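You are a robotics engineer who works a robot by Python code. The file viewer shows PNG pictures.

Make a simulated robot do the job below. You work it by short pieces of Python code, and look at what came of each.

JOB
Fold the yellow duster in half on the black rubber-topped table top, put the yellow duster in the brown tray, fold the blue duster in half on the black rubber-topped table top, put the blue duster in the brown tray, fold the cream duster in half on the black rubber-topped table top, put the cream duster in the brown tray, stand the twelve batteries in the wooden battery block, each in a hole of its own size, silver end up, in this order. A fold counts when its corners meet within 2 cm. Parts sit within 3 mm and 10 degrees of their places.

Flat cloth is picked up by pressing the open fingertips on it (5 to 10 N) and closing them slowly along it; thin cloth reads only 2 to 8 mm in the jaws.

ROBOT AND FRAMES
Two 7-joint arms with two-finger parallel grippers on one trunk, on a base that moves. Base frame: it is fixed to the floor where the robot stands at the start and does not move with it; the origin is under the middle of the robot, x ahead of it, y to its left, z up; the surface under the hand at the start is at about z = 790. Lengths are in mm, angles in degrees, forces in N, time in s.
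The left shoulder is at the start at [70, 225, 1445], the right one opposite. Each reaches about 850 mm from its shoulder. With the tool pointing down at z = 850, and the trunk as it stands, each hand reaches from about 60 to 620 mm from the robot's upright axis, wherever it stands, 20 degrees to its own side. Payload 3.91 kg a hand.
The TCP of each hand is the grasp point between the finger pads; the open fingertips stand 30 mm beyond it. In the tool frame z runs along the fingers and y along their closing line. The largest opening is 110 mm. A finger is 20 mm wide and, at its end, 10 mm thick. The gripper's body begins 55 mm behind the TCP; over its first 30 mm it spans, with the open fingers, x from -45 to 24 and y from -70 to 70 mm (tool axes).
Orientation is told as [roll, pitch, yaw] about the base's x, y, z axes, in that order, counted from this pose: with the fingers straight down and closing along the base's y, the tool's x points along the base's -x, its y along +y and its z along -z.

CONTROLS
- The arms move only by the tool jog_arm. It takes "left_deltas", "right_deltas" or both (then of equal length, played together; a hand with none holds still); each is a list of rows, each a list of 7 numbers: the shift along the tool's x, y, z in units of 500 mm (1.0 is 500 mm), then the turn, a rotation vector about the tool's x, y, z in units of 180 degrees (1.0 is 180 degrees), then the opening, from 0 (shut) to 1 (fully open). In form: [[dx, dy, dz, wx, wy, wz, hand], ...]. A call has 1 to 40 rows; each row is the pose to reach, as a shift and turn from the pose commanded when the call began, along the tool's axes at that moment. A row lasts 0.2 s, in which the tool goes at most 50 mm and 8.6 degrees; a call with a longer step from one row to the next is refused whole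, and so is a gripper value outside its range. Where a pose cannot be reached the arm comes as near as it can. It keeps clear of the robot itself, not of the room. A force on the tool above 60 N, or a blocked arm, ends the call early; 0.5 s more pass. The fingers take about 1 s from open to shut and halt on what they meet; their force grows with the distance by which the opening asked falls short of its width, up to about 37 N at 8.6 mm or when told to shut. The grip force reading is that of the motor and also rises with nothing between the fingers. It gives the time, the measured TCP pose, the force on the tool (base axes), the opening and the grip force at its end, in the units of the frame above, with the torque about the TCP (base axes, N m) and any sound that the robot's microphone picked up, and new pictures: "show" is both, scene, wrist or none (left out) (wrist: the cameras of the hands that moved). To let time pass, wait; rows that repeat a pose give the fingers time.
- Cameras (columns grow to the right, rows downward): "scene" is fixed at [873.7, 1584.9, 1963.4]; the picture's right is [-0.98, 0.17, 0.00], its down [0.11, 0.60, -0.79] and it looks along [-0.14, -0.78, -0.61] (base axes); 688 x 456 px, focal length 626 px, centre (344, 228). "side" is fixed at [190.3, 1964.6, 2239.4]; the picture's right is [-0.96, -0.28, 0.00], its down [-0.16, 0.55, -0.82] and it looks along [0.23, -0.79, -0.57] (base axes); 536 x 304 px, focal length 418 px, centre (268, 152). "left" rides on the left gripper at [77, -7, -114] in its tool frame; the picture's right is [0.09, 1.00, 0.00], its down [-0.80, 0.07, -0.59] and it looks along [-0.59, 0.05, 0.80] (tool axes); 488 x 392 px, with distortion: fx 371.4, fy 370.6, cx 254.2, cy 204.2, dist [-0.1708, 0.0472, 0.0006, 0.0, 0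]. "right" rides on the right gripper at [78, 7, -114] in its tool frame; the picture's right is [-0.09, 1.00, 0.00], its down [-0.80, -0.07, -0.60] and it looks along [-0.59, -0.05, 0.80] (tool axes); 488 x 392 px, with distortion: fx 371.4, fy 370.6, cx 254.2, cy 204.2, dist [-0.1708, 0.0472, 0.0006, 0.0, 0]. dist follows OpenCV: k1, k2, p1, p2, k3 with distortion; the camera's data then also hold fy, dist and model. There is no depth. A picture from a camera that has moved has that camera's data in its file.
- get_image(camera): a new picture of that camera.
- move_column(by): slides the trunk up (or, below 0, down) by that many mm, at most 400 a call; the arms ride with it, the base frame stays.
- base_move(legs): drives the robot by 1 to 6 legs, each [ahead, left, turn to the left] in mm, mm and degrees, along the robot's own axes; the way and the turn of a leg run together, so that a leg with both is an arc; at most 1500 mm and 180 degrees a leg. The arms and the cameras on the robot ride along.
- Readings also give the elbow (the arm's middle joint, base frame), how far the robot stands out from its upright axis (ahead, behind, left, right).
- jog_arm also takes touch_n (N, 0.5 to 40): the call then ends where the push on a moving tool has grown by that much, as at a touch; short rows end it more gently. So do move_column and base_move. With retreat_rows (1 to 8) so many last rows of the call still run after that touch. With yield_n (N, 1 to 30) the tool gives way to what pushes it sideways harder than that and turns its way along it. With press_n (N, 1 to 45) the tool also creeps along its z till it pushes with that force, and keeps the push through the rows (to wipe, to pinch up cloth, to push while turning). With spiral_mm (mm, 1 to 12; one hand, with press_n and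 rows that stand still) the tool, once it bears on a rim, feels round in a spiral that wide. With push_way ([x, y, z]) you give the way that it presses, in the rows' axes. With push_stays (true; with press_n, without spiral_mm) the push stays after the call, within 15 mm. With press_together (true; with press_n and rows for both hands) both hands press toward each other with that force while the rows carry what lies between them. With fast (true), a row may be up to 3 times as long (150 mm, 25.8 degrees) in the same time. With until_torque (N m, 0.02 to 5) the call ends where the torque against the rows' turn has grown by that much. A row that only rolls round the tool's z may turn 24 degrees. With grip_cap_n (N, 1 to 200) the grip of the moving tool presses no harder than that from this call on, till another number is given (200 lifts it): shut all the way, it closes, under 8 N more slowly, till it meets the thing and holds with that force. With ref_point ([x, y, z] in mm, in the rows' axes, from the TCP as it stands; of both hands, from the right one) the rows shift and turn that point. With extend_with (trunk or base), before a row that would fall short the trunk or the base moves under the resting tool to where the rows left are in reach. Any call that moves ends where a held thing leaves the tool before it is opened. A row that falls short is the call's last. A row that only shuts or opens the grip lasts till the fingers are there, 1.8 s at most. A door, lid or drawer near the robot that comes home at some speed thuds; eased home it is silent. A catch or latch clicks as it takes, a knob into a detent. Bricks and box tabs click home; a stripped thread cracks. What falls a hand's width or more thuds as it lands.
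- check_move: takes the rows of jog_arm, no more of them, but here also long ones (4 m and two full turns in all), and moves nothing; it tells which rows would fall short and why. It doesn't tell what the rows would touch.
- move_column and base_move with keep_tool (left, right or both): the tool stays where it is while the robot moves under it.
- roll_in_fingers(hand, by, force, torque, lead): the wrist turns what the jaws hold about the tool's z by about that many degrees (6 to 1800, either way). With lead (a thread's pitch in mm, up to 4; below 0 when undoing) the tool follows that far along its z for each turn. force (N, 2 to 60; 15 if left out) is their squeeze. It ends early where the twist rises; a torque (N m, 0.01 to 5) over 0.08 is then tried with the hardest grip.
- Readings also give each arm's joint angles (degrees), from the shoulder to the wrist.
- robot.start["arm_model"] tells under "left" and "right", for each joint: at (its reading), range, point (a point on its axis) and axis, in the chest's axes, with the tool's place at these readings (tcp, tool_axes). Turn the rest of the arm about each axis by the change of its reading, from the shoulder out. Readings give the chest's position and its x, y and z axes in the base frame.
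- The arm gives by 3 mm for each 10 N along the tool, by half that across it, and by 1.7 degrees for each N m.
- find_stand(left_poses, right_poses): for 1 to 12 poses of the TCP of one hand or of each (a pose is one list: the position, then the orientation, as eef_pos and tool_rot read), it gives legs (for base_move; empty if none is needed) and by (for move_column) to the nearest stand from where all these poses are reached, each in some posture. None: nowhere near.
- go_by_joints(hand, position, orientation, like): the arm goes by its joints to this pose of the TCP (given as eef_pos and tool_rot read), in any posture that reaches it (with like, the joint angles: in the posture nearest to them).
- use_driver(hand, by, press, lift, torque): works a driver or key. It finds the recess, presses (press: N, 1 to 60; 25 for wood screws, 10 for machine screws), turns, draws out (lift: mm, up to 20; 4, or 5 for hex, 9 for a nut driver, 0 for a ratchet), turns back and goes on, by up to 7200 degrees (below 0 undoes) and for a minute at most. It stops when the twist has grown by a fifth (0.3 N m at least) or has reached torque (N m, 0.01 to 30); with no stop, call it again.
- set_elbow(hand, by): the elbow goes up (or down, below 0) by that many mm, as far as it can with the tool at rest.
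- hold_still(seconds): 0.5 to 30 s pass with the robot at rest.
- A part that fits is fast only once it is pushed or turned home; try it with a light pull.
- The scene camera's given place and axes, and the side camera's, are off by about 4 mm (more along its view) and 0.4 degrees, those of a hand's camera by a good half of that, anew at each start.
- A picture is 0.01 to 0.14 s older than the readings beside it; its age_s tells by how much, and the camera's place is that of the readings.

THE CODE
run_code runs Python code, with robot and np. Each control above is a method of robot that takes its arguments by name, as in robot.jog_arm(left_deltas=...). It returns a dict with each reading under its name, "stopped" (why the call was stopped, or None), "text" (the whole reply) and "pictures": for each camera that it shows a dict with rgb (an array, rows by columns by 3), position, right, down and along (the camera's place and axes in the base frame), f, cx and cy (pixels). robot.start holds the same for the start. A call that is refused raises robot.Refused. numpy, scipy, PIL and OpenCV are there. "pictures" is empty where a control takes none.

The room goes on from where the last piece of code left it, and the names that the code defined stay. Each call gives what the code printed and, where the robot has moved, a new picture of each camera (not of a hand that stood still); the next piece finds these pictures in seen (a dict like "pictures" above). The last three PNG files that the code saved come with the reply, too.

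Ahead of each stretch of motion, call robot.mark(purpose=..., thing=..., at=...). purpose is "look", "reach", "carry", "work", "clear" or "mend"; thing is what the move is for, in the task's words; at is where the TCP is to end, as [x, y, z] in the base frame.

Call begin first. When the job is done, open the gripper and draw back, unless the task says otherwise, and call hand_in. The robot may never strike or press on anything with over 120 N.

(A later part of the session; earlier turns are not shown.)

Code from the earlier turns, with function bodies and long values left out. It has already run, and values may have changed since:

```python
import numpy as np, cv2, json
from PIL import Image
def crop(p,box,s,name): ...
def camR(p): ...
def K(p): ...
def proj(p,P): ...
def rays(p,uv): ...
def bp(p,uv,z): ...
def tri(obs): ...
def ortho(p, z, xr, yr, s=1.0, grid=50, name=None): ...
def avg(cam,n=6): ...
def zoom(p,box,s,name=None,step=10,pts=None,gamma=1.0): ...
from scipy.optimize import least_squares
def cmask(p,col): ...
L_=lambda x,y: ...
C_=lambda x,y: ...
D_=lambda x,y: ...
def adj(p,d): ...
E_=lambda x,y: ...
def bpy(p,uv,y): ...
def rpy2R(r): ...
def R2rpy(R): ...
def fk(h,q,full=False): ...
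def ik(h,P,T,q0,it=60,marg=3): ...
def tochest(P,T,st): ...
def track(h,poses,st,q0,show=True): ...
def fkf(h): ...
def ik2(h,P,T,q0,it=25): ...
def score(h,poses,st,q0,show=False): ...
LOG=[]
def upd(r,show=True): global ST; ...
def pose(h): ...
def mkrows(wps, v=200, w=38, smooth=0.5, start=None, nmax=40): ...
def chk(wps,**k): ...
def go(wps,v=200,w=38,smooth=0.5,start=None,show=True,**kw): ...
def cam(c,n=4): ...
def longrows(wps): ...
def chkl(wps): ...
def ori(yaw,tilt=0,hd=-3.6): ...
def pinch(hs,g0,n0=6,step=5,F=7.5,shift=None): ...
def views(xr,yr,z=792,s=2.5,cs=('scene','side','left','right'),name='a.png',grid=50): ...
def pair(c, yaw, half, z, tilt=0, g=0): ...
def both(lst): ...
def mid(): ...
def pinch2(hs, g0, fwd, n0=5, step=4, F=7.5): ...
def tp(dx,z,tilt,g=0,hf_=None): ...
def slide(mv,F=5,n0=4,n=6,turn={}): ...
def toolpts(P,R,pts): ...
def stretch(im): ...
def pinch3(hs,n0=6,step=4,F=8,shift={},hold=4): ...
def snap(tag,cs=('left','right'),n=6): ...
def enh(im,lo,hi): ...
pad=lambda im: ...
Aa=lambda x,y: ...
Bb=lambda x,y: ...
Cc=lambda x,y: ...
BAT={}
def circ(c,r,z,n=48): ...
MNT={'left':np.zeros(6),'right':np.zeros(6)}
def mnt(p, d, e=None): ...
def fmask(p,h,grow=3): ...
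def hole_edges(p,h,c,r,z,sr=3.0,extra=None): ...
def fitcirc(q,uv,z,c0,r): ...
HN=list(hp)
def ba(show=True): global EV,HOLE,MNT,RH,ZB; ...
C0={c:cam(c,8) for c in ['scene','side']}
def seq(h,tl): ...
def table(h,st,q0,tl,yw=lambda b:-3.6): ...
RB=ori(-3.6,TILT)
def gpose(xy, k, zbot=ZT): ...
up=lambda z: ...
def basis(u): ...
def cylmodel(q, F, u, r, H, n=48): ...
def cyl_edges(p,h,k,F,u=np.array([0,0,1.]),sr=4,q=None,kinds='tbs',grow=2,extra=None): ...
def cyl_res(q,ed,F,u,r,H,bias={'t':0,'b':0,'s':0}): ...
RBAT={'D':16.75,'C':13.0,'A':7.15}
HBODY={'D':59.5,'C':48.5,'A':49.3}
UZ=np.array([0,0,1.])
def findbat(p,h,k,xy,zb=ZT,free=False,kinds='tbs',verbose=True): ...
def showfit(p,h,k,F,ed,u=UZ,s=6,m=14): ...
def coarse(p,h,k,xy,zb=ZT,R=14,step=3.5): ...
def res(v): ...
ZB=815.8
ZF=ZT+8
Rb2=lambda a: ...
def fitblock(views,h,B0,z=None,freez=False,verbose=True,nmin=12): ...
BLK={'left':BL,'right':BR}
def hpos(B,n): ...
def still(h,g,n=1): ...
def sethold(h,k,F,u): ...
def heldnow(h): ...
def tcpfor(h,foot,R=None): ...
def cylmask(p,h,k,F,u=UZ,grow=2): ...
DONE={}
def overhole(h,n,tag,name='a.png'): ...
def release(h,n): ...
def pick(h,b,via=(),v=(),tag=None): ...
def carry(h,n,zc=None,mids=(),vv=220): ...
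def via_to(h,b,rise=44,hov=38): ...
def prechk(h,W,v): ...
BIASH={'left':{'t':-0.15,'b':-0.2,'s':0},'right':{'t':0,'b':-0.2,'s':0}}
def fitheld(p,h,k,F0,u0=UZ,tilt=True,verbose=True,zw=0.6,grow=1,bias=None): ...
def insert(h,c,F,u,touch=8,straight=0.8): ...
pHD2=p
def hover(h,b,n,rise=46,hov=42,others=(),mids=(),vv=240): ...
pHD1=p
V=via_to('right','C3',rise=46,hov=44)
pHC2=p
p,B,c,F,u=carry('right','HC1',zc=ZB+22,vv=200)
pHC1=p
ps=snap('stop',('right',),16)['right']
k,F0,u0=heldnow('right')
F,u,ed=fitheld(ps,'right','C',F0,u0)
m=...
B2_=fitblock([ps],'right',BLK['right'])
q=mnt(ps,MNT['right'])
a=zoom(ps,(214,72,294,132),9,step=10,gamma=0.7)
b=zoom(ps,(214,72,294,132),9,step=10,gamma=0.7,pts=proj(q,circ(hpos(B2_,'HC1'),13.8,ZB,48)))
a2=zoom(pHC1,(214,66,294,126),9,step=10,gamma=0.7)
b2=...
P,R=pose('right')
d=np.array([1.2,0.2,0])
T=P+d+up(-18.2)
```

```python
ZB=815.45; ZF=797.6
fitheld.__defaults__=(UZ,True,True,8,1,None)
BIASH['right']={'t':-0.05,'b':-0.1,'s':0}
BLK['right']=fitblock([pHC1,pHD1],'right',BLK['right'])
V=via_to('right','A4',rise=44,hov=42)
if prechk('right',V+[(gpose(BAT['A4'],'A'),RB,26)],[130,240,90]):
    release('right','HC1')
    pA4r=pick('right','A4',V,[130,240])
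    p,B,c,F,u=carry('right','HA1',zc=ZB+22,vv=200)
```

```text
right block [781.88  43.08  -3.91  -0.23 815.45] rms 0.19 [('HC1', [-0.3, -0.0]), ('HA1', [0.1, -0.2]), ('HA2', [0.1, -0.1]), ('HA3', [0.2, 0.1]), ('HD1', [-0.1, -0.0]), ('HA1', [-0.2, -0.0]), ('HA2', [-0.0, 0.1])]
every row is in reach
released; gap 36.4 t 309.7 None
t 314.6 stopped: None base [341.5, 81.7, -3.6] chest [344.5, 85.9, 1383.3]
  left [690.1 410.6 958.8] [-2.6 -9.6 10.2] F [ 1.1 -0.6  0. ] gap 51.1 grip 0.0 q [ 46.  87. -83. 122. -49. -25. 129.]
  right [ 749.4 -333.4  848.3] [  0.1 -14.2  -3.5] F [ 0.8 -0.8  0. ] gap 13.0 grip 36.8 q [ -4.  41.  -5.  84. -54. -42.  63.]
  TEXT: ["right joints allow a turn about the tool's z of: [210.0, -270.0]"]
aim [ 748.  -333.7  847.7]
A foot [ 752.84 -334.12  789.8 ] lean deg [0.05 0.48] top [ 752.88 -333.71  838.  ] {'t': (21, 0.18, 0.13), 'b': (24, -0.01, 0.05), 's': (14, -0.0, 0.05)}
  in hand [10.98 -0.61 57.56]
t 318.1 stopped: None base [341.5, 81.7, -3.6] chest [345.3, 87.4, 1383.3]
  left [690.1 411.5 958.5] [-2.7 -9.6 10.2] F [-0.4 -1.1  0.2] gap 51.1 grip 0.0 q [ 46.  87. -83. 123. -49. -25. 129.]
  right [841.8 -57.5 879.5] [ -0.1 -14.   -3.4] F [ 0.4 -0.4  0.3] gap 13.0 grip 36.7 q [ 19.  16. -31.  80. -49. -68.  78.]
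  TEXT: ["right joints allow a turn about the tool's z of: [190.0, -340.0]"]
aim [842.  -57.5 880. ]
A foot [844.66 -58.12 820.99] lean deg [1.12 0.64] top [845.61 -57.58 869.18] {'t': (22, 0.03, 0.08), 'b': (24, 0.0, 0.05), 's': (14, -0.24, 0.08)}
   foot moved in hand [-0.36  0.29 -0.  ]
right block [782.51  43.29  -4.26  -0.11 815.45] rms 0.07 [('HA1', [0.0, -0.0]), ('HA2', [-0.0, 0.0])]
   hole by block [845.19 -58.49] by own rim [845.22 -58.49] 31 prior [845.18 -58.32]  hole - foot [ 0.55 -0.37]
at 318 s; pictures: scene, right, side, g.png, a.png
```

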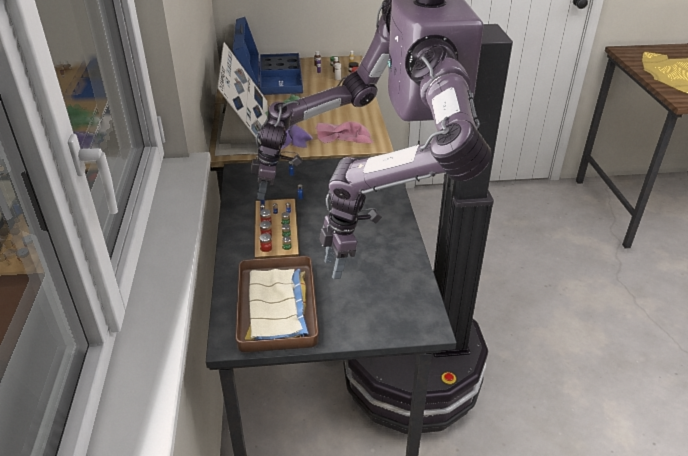

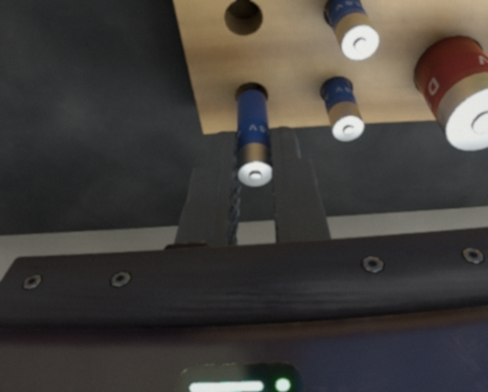

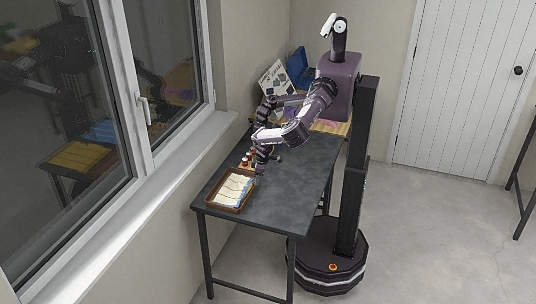

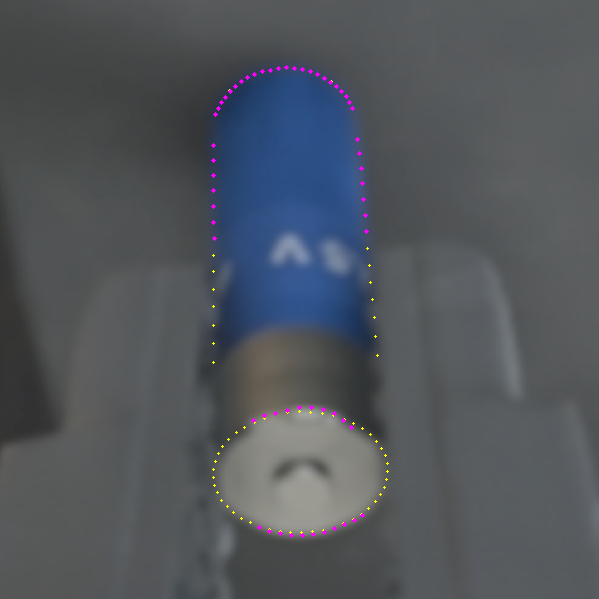

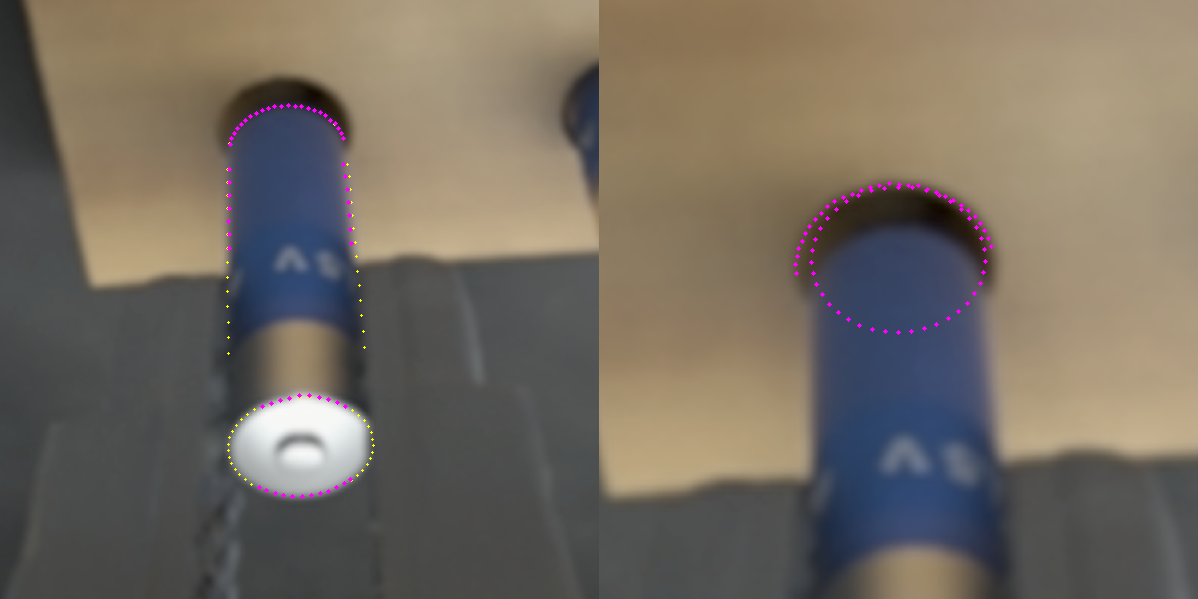

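```python
pHA1=p; BLK['right']=B
r=insert('right',c+[0.15,0],F,u)
V=via_to('right','A3',rise=44,hov=42)
if prechk('right',V+[(gpose(BAT['A3'],'A'),RB,26)],[130,220,90]):
    release('right','HA1')
    pA3=pick('right','A3',V,[130,220])
    p,B,c,F,u=carry('right','HA2',zc=ZB+22,vv=190)
```

```text
t 319.8 stopped: None base [341.5, 81.7, -3.6] chest [345.3, 87.4, 1383.3]
  left [690.1 411.5 958.5] [-2.7 -9.6 10.2] F [-1.5 -1.8  0.8] gap 51.1 grip 0.0 q [ 46.  87. -83. 123. -49. -25. 129.]
  right [842.6 -57.9 856. ] [ -0.1 -14.   -3.4] F [-0.4 -0.1 -0.1] gap 13.0 grip 36.8 q [ 20.  17. -36.  76. -44. -64.  76.]
  TEXT: ["right joints allow a turn about the tool's z of: [170.0, -330.0]"]
foot now [845.46 -58.52 797.49] lean [1.12 0.64] floor 797.6
every row is in reach
released; gap 26.1 t 320.5 None
t 325.0 stopped: None base [341.5, 81.7, -3.6] chest [344.2, 86.2, 1383.8]
  left [690.  410.8 958.8] [-2.6 -9.6 10.2] F [ 0.  -0.6 -0.5] gap 51.1 grip 0.0 q [ 46.  87. -83. 122. -49. -25. 129.]
  right [ 727.  -267.7  848. ] [  0.1 -13.8  -3.6] F [ 0.6 -0.2 -1.6] gap 13.0 grip 37.3 q [ -9.  39.  -8.  93. -51. -48.  68.]
  TEXT: ["right joints allow a turn about the tool's z of: [180.0, -280.0]"]
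aim [ 727.7 -267.6  847.7]
A foot [ 732.54 -267.56  789.8 ] lean deg [ 0.03 -0.76] top [ 732.56 -268.2   838.  ] {'t': (22, 0.02, 0.19), 'b': (24, -0.0, 0.04), 's': (11, -0.04, 0.06)}
  in hand [ 8.52  0.39 57.84]
t 327.4 stopped: None base [341.5, 81.7, -3.6] chest [344.9, 87.1, 1383.9]
  left [689.9 411.1 958.7] [-2.6 -9.6 10.2] F [ 0.1  0.9 -1.6] gap 51.1 grip 0.1 q [ 46.  87. -83. 122. -49. -25. 129.]
  right [799.9 -55.3 879.4] [  0.  -14.2  -3.6] F [0.6 0.6 0.6] gap 13.0 grip 36.9 q [ 12.  19. -31.  89. -49. -70.  81.]
  TEXT: ["right joints allow a turn about the tool's z of: [200.0, -340.0]"]
aim [799.5 -55.6 879.6]
A foot [805.4  -54.94 821.24] lean deg [-0.02 -0.92] top [805.38 -55.72 869.43] {'t': (20, -0.12, 0.14), 'b': (24, -0.01, 0.07), 's': (12, -0.28, 0.04)}
   foot moved in hand [-0.44  0.34 -0.  ]
right block [782.45  43.16  -4.19  -0.09 815.45] rms 0.06 [('HA2', [-0.0, 0.0]), ('HA3', [0.0, -0.0])]
   hole by block [805.31 -55.65] by own rim [805.29 -55.65] 32 prior [805.24 -55.55]  hole - foot [-0.1 -0.7]
at 327 s; pictures: scene, right, side, g.png, a.png
```

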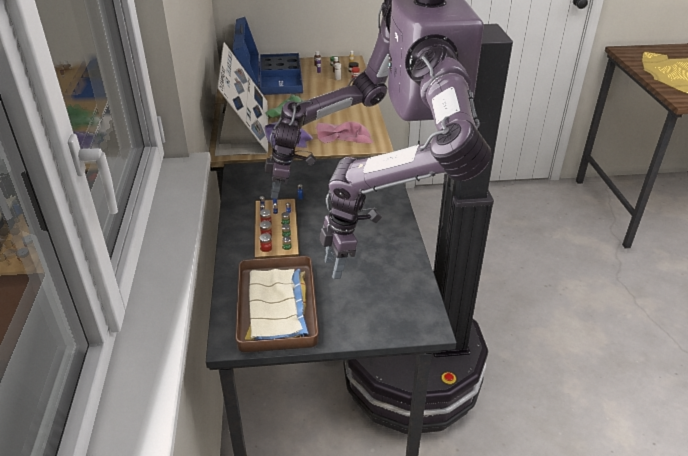

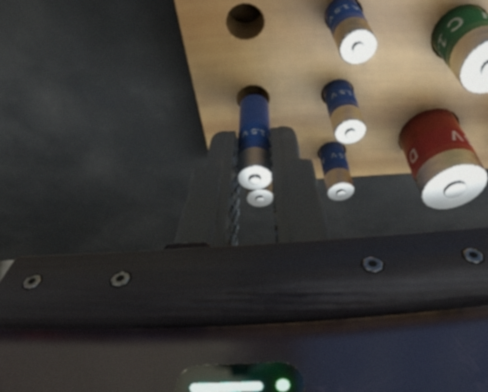

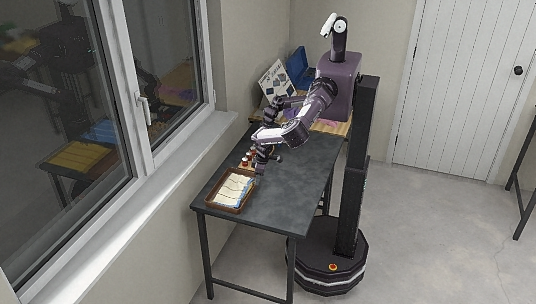

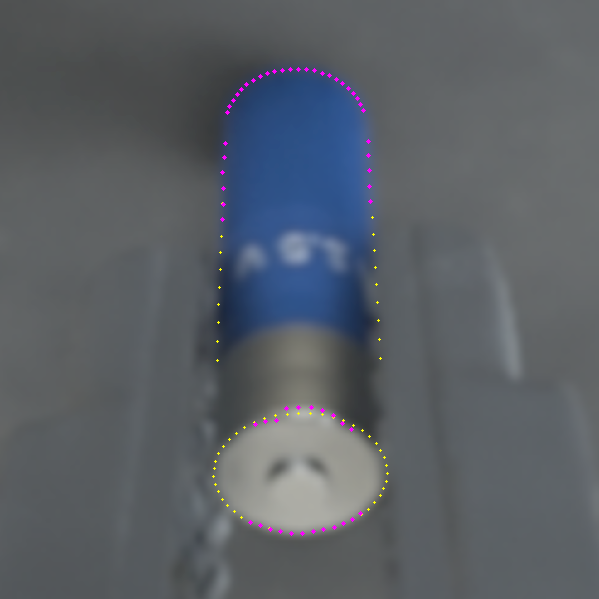

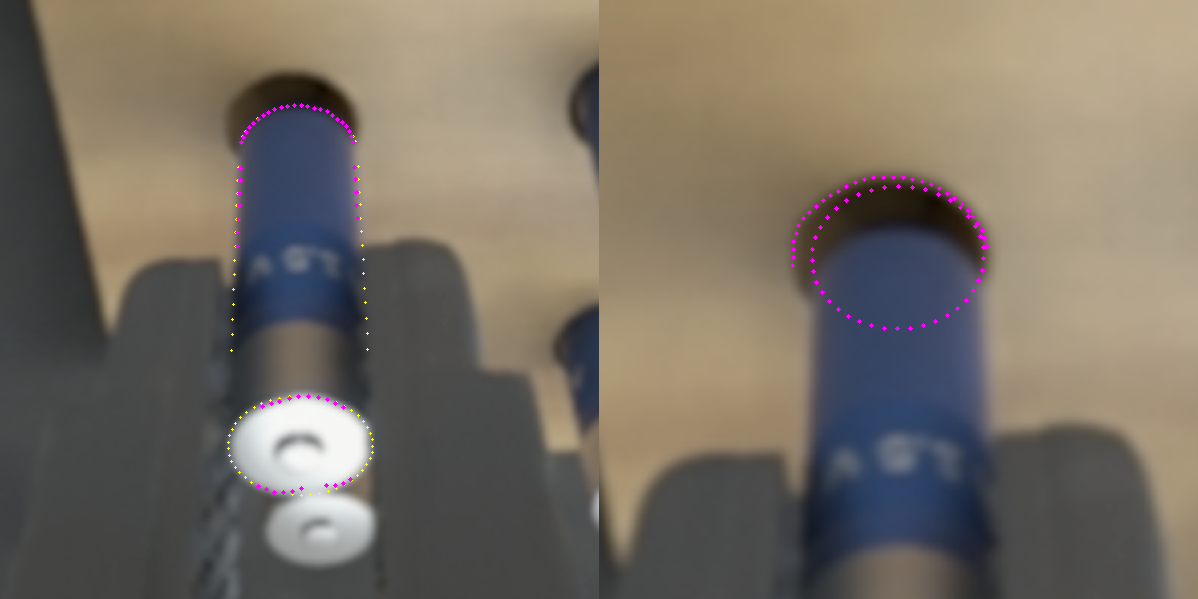

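```python
pHA2=p; BLK['right']=B
r=insert('right',c+[0.1,0],F,u)
V=via_to('right','A2',rise=44,hov=42)
if prechk('right',V+[(gpose(BAT['A2'],'A'),RB,26)],[130,170,90]):
    release('right','HA2')
    pA2=pick('right','A2',V,[130,170])
    p,B,c,F,u=carry('right','HA3',zc=ZB+20,vv=120)
```

```text
t 329.1 stopped: None base [341.5, 81.7, -3.6] chest [345.0, 87.4, 1383.9]
  left [690.1 411.5 958.6] [-2.7 -9.6 10.2] F [ 0.3  0.3 -2. ] gap 51.1 grip 0.1 q [ 46.  87. -83. 122. -49. -25. 129.]
  right [800.1 -54.8 855.9] [ -0.6 -14.1  -3.4] F [-2.1 -1.2  0.2] gap 13.0 grip 37.1 q [ 14.  21. -36.  85. -43. -66.  79.]
  TEXT: ["right joints allow a turn about the tool's z of: [190.0, -340.0]"]
foot now [805.46 -55.02 797.72] lean [ 0.12 -0.35] floor 797.6
every row is in reach
released; gap 26.1 t 329.8 None
t 333.7 stopped: None base [341.5, 81.7, -3.6] chest [344.3, 86.9, 1383.6]
  left [690.1 411.3 958.5] [-2.7 -9.6 10.2] F [ 0.  -0.2 -1.1] gap 51.1 grip 0.1 q [ 46.  87. -83. 122. -49. -25. 129.]
  right [ 714.3 -117.8  848.2] [ -0.4 -14.2  -3.8] F [-0.4 -0.8 -1.4] gap 12.9 grip 36.9 q [ -2.  34. -32. 101. -40. -62.  79.]
  TEXT: ["right joints allow a turn about the tool's z of: [180.0, -330.0]"]
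aim [ 714.1 -117.6  847.7]
A foot [ 718.68 -118.43  789.8 ] lean deg [0.07 0.49] top [ 718.74 -118.02  838.  ] {'t': (22, -0.04, 0.06), 'b': (24, -0.01, 0.06), 's': (12, -0.05, 0.04)}
  in hand [10.05  0.06 57.7 ]
t 336.0 stopped: None base [341.5, 81.7, -3.6] chest [344.6, 87.3, 1383.5]
  left [689.9 411.4 958.6] [-2.7 -9.6 10.2] F [ 0.9  0.  -0.5] gap 51.1 grip 0.0 q [ 46.  87. -83. 122. -49. -25. 129.]
  right [760.3 -52.4 879.7] [  0.1 -14.2  -3.4] F [-1.  -0.2 -1.4] gap 12.9 grip 37.1 q [  7.  22. -32.  96. -50. -71.  84.]
  TEXT: ["right joints allow a turn about the tool's z of: [200.0, -340.0]"]
aim [761.1 -52.5 879.9]
A foot [764.17 -52.37 821.29] lean deg [ 0.54 -0.24] top [764.63 -52.58 869.49] {'t': (22, -0.06, 0.1), 'b': (24, -0.0, 0.05), 's': (13, -0.26, 0.08)}
   foot moved in hand [-0.54  0.12 -0.  ]
right block [773.09  44.25   1.5    0.04 815.45] rms 0.07 [('HA3', [-0.0, -0.0])]
   hole by block [765.58 -52.88] by own rim [765.4  -52.88] 27 prior [765.34 -52.74]  hole - foot [ 1.31 -0.5 ]
at 336 s; pictures: scene, right, side, g.png, a.png
```

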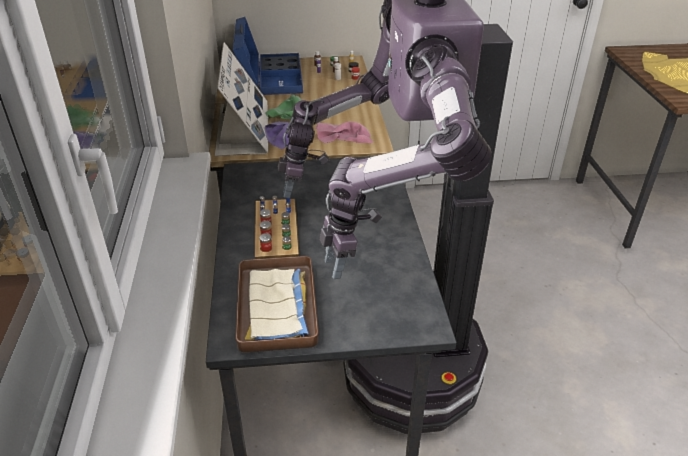

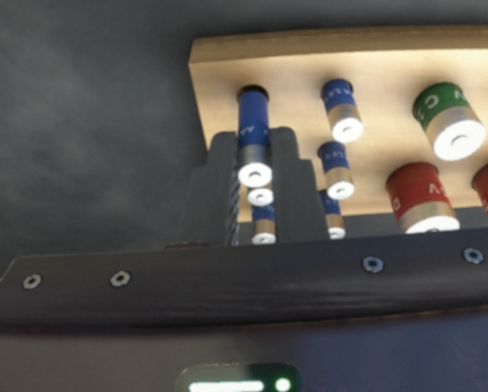

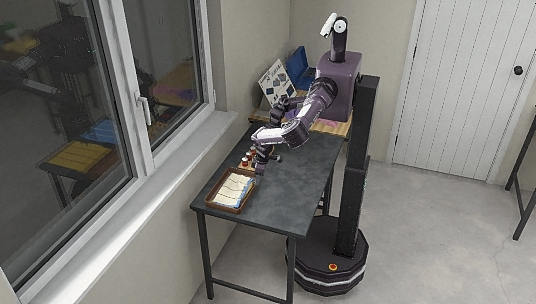

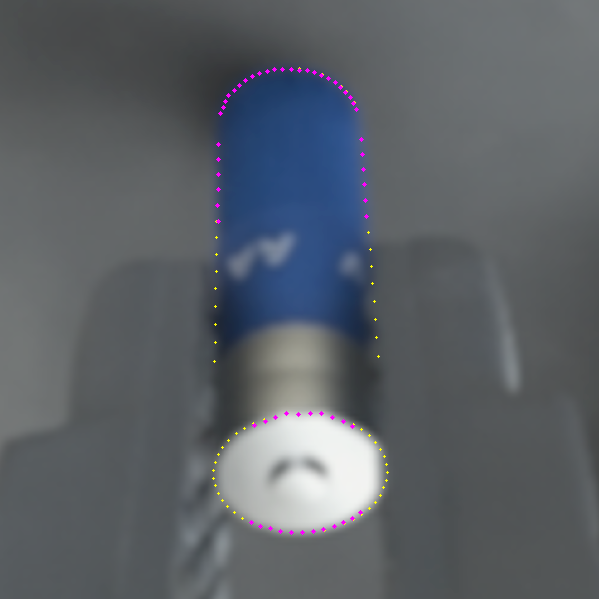

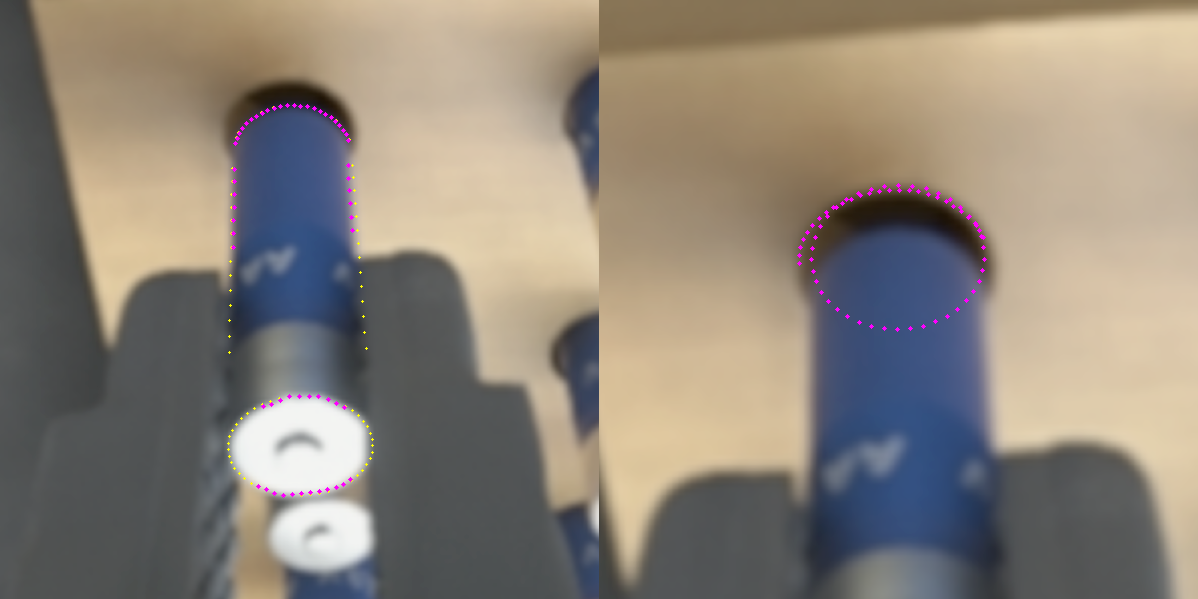

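```python
r=insert('right',np.array([765.42,-52.85]),F,u)
P0=pose('right')[0]; PE=np.array([670,-40,975.])
V=[(P0+up(50),RB,26),(PE,RB,50)]
if prechk('right',V,[130,180]):
    release('right','HA3')
    robot.mark(purpose="clear",thing="battery block",at=PE.tolist())
    go({'right':V},v=[130,180],smooth=0.5)
    FIN=snap('fin',('left','right'),12); FS=cam('scene',10); FD=cam('side',10)
    zoom(FIN['right'],(130,60,488,250),4,'a.png',step=20,gamma=0.8)
    zoom(FS,(215,170,345,360),6,'b.png',step=20,gamma=0.8)
    zoom(FIN['left'],(0,20,420,270),3.5,'c.png',step=20,gamma=0.9)
```

```text
t 337.7 stopped: None base [341.5, 81.7, -3.6] chest [344.6, 87.3, 1383.6]
  left [690.  411.4 958.6] [-2.7 -9.6 10.2] F [ 1.4 -0.1 -0.9] gap 51.1 grip 0.1 q [ 46.  87. -83. 122. -49. -25. 129.]
  right [762.3 -52.9 856.2] [  0.1 -14.2  -3.4] F [1.2 1.  2.3] gap 12.9 grip 36.7 q [  9.  24. -38.  92. -43. -67.  82.]
  TEXT: ["right joints allow a turn about the tool's z of: [190.0, -340.0]"]
foot now [766.17 -52.87 797.79] lean [ 0.54 -0.24] floor 797.6
every row is in reach
released; gap 25.9 t 338.5 None
t 340.5 stopped: None base [341.5, 81.7, -3.6] chest [344.0, 87.8, 1383.4]
  left [690.5 411.3 958.7] [-2.7 -9.6 10.2] F [ 1.2 -0.3  0. ] gap 51.1 grip 0.1 q [ 46.  87. -83. 122. -49. -25. 129.]
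  right [670.6 -40.7 976.2] [  0.  -13.9  -3.7] F [ 2.8 -1.3 -2.8] gap 48.6 grip 0.2 q [-18.   1. -10. 123. -68. -95.  76.]
  TEXT: ["right joints allow a turn about the tool's z of: [180.0, -40.0]"]
at 340 s; pictures: scene, right, side, a.png, b.png, c.png
```

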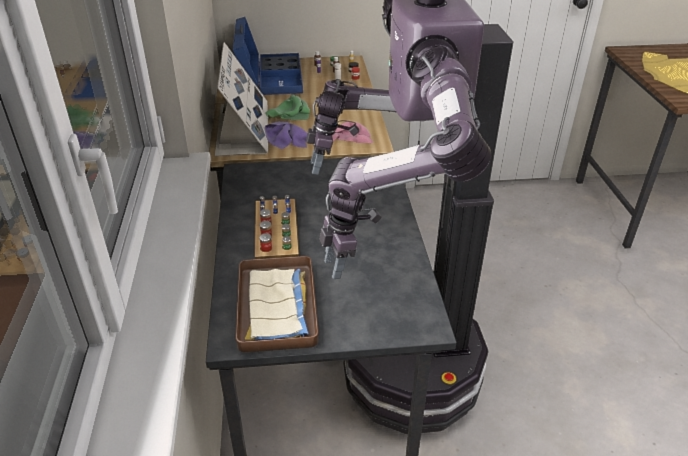

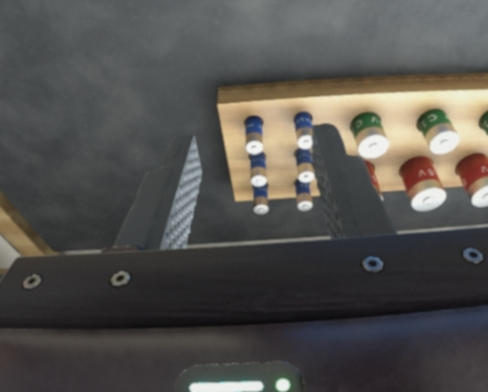

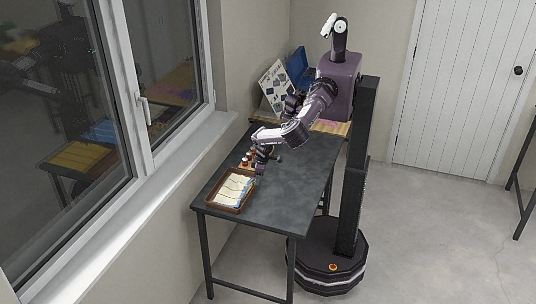

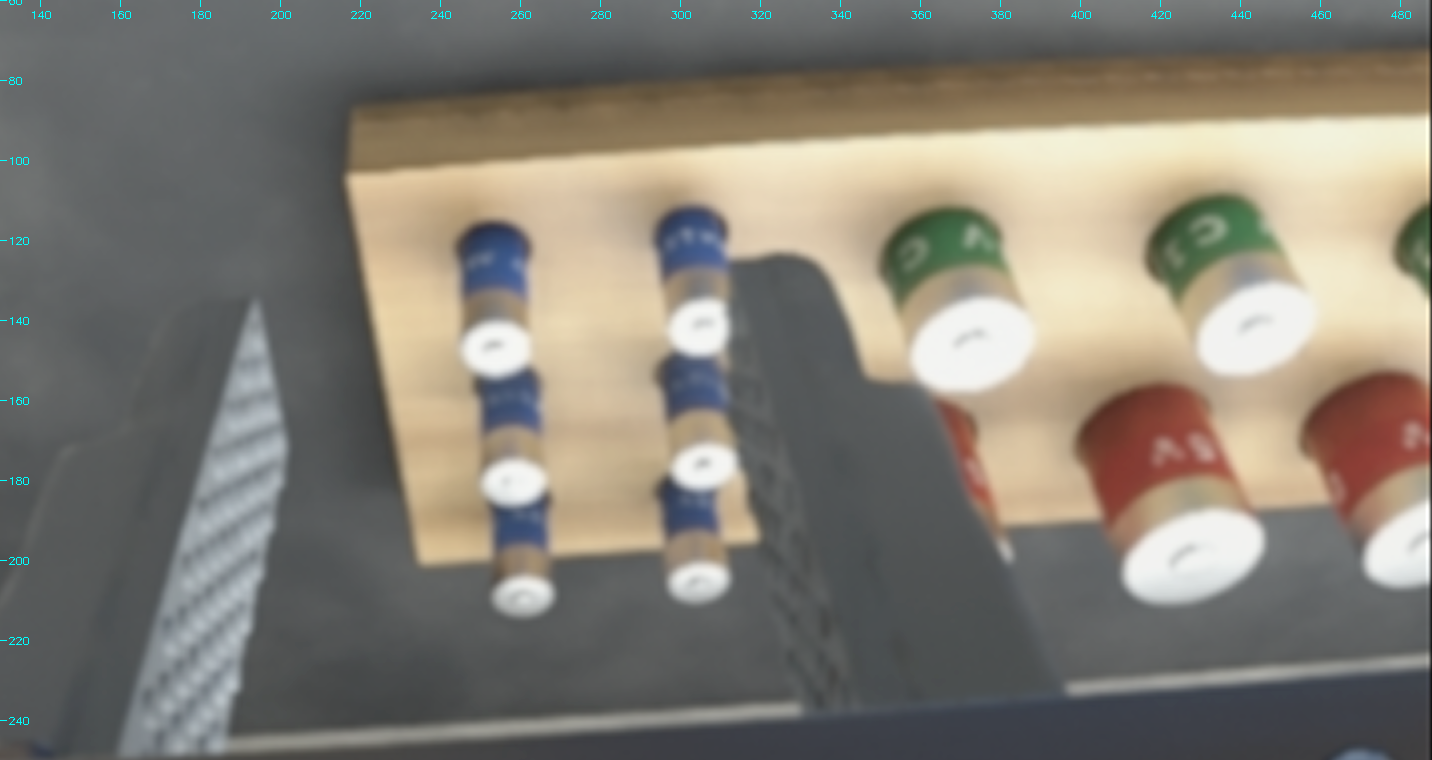

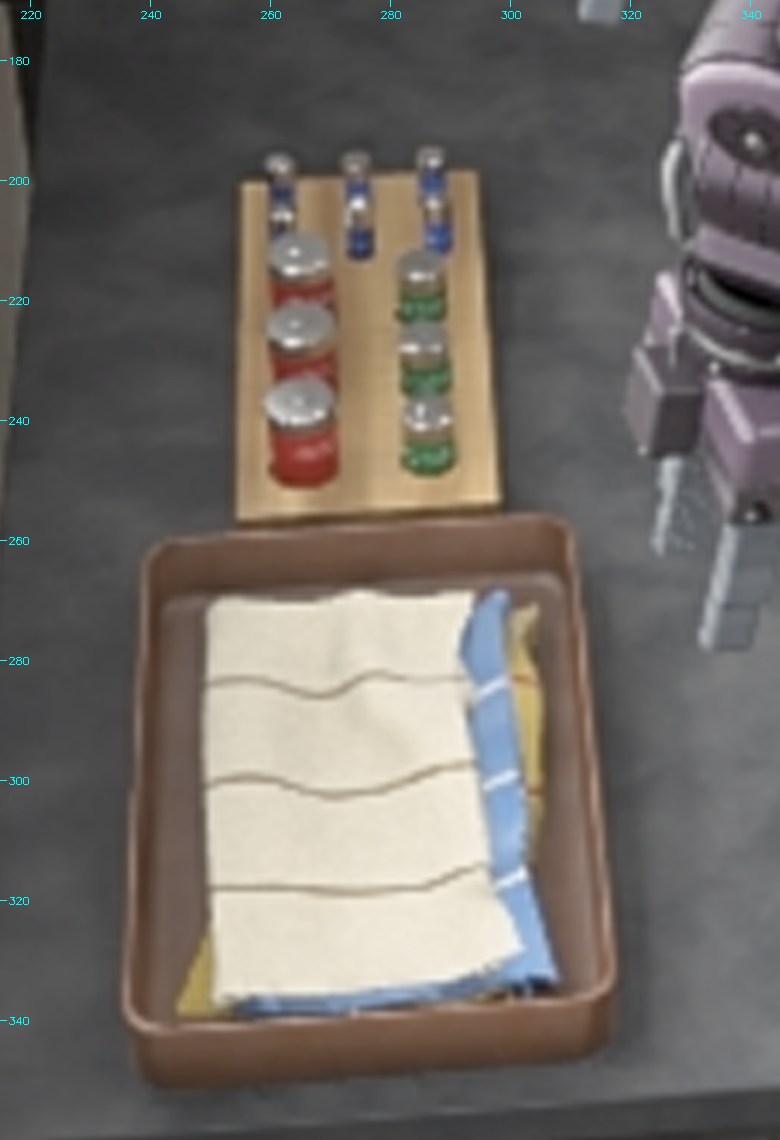

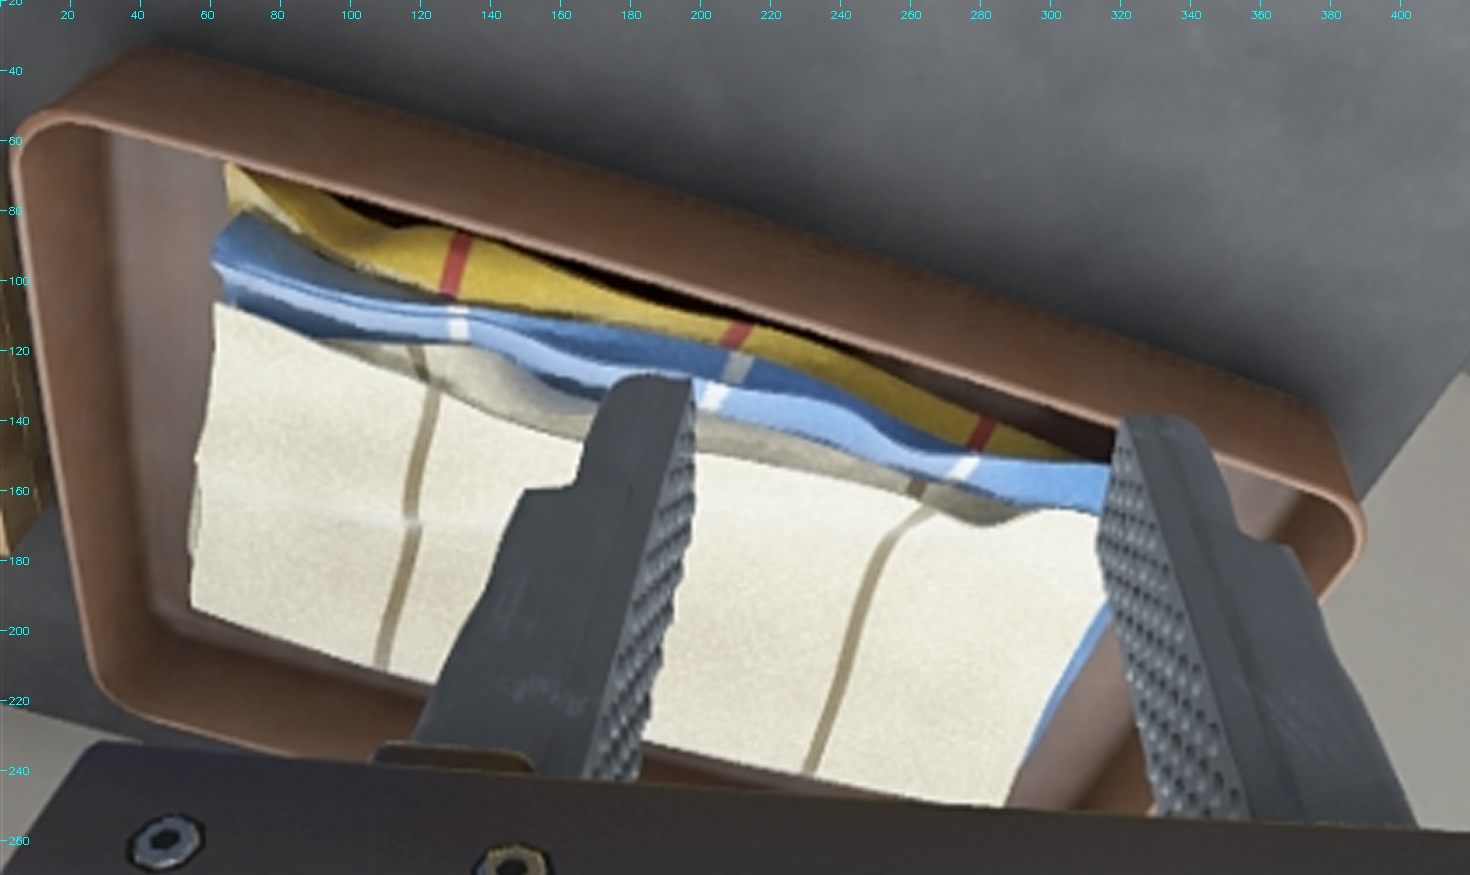

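```python
BF=np.array([781.9,43.1,-4.0])
for n in HN:
    k=n[1]; out=[]
    for tag,p in [('fin',FIN['right']),('HA2',pHA2),('HC1',pHC1),('HC2',pHC2),('HD1',pHD1)]:
        order=['HC3','HA4','HA5','HA6','HD3','HD2','HD1','HC2','HC1','HA1','HA2','HA3']
        if tag!='fin' and order.index(n)>=order.index('H'+tag[1:]): continue
        q=mnt(p,MNT['right']); F=np.r_[hpos(BF,n),ZF]
        for sr in (6,3):
            ed=cyl_edges(p,'right',k,F,sr=sr,kinds='t')
            if len(ed)<26: break
            F[:2]=least_squares(lambda v:cyl_res(q,ed,np.r_[v,ZF],UZ,RBAT[k],HBODY[k]),F[:2],loss='soft_l1',f_scale=0.2).x
        if len(ed)>=26: out.append((tag,(F[:2]-hpos(BF,n)).round(1).tolist()))
    print(n,'top off the hole axis if fully down:',out)
a=zoom(C0['scene'],(225,250,325,355),6,step=0); b=zoom(FS,(225,250,325,355),6,step=0)
Image.fromarray(np.hstack([a,b])).save('a.png')
print([ (l.get('time_s'),k,v) for l in LOG for k,v in l.items() if 'sound' in k and v])
```

```text
HD1 top off the hole axis if fully down: [('HA2', [0.9, 0.3])]
HD2 top off the hole axis if fully down: [('fin', [0.9, 0.4]), ('HD1', [0.1, 0.0])]
HD3 top off the hole axis if fully down: []
HC1 top off the hole axis if fully down: []
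HC2 top off the hole axis if fully down: [('fin', [-0.1, 1.3]), ('HC1', [-0.2, 1.0])]
HC3 top off the hole axis if fully down: [('HC2', [-0.3, 0.5])]
HA1 top off the hole axis if fully down: [('fin', [1.0, -0.3]), ('HA2', [1.2, -0.1])]
HA2 top off the hole axis if fully down: [('fin', [1.2, 0.4])]
HA3 top off the hole axis if fully down: [('fin', [1.9, -0.0])]
HA4 top off the hole axis if fully down: [('fin', [0.2, -0.1]), ('HC2', [-0.5, -0.5]), ('HD1', [-0.2, -0.4])]
HA5 top off the hole axis if fully down: [('fin', [0.3, 0.5]), ('HA2', [0.1, 0.6]), ('HC2', [-0.6, -0.3]), ('HD1', [-0.4, 0.3])]
HA6 top off the hole axis if fully down: [('HA2', [-0.6, -0.3]), ('HC1', [-0.6, -1.2])]
[]
at 340 s; pictures: a.png
```

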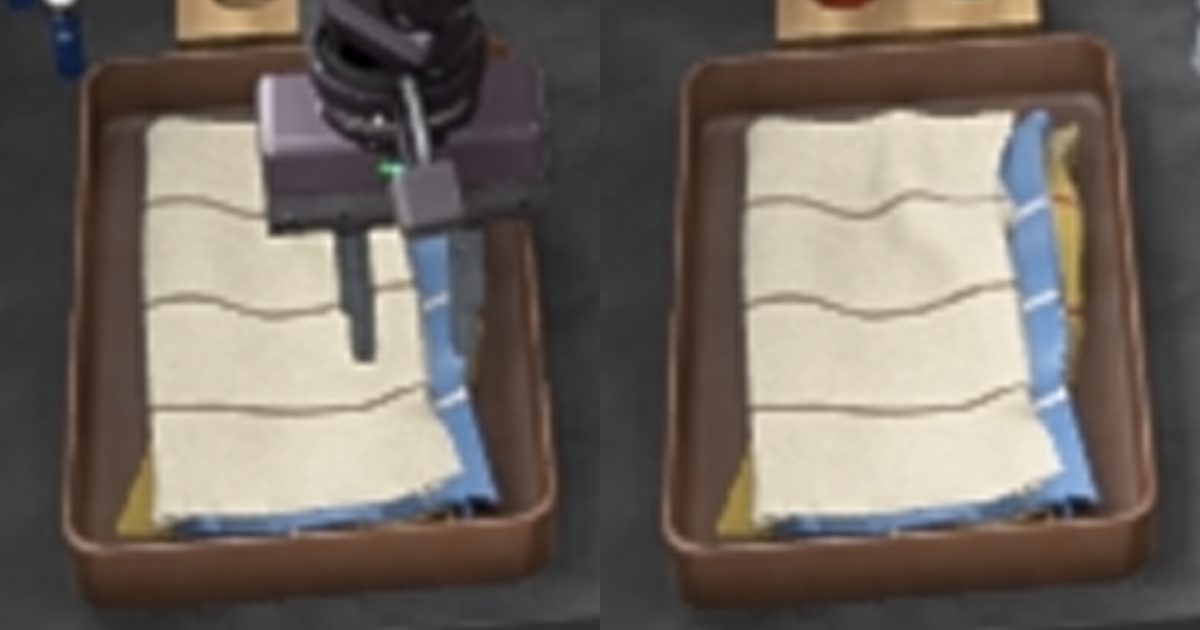

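```python
ims=[showfit(FIN['right'],'right','C',np.r_[hpos(BF,'HC1'),ZF],[]),showfit(pHD2,'right','D',np.r_[hpos(BF,'HD3'),ZF],[])]
Image.fromarray(np.hstack(ims)).save('a.png')
print([ (l.get('time_s'),[x for x in l.get('text','').split('\n') if 'sound' in x.lower() or 'thud' in x.lower() or 'heard' in x.lower()]) for l in LOG if any(w in l.get('text','').lower() for w in('sound','thud','heard'))])
```

```text
[]
at 340 s; pictures: a.png
```

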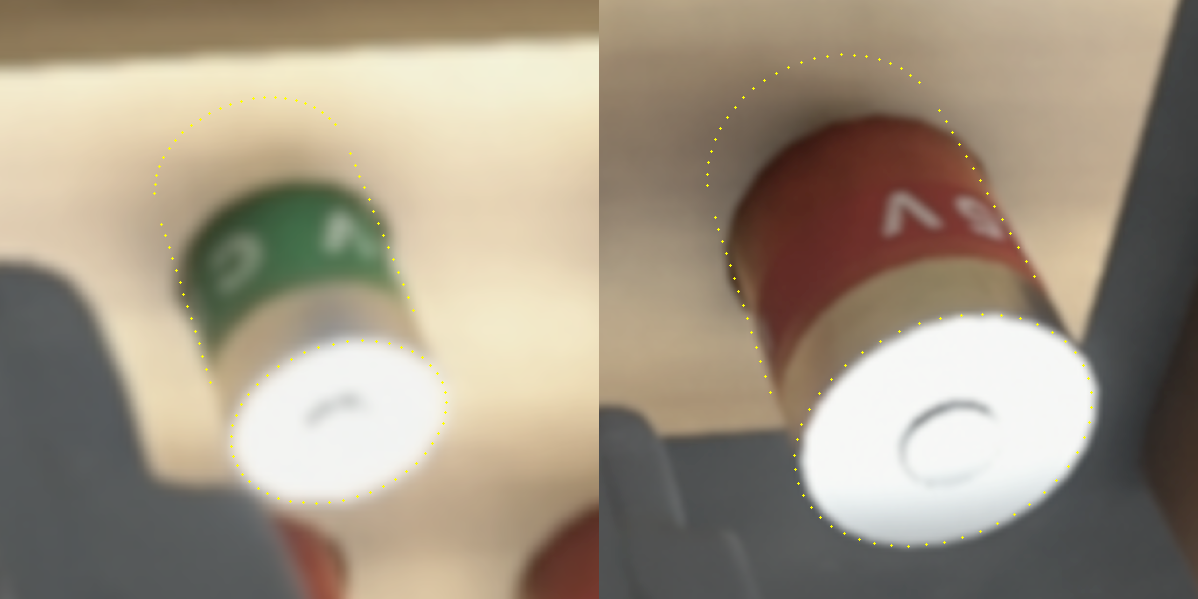

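Request:
hand_in()

```text
Handed in.
```

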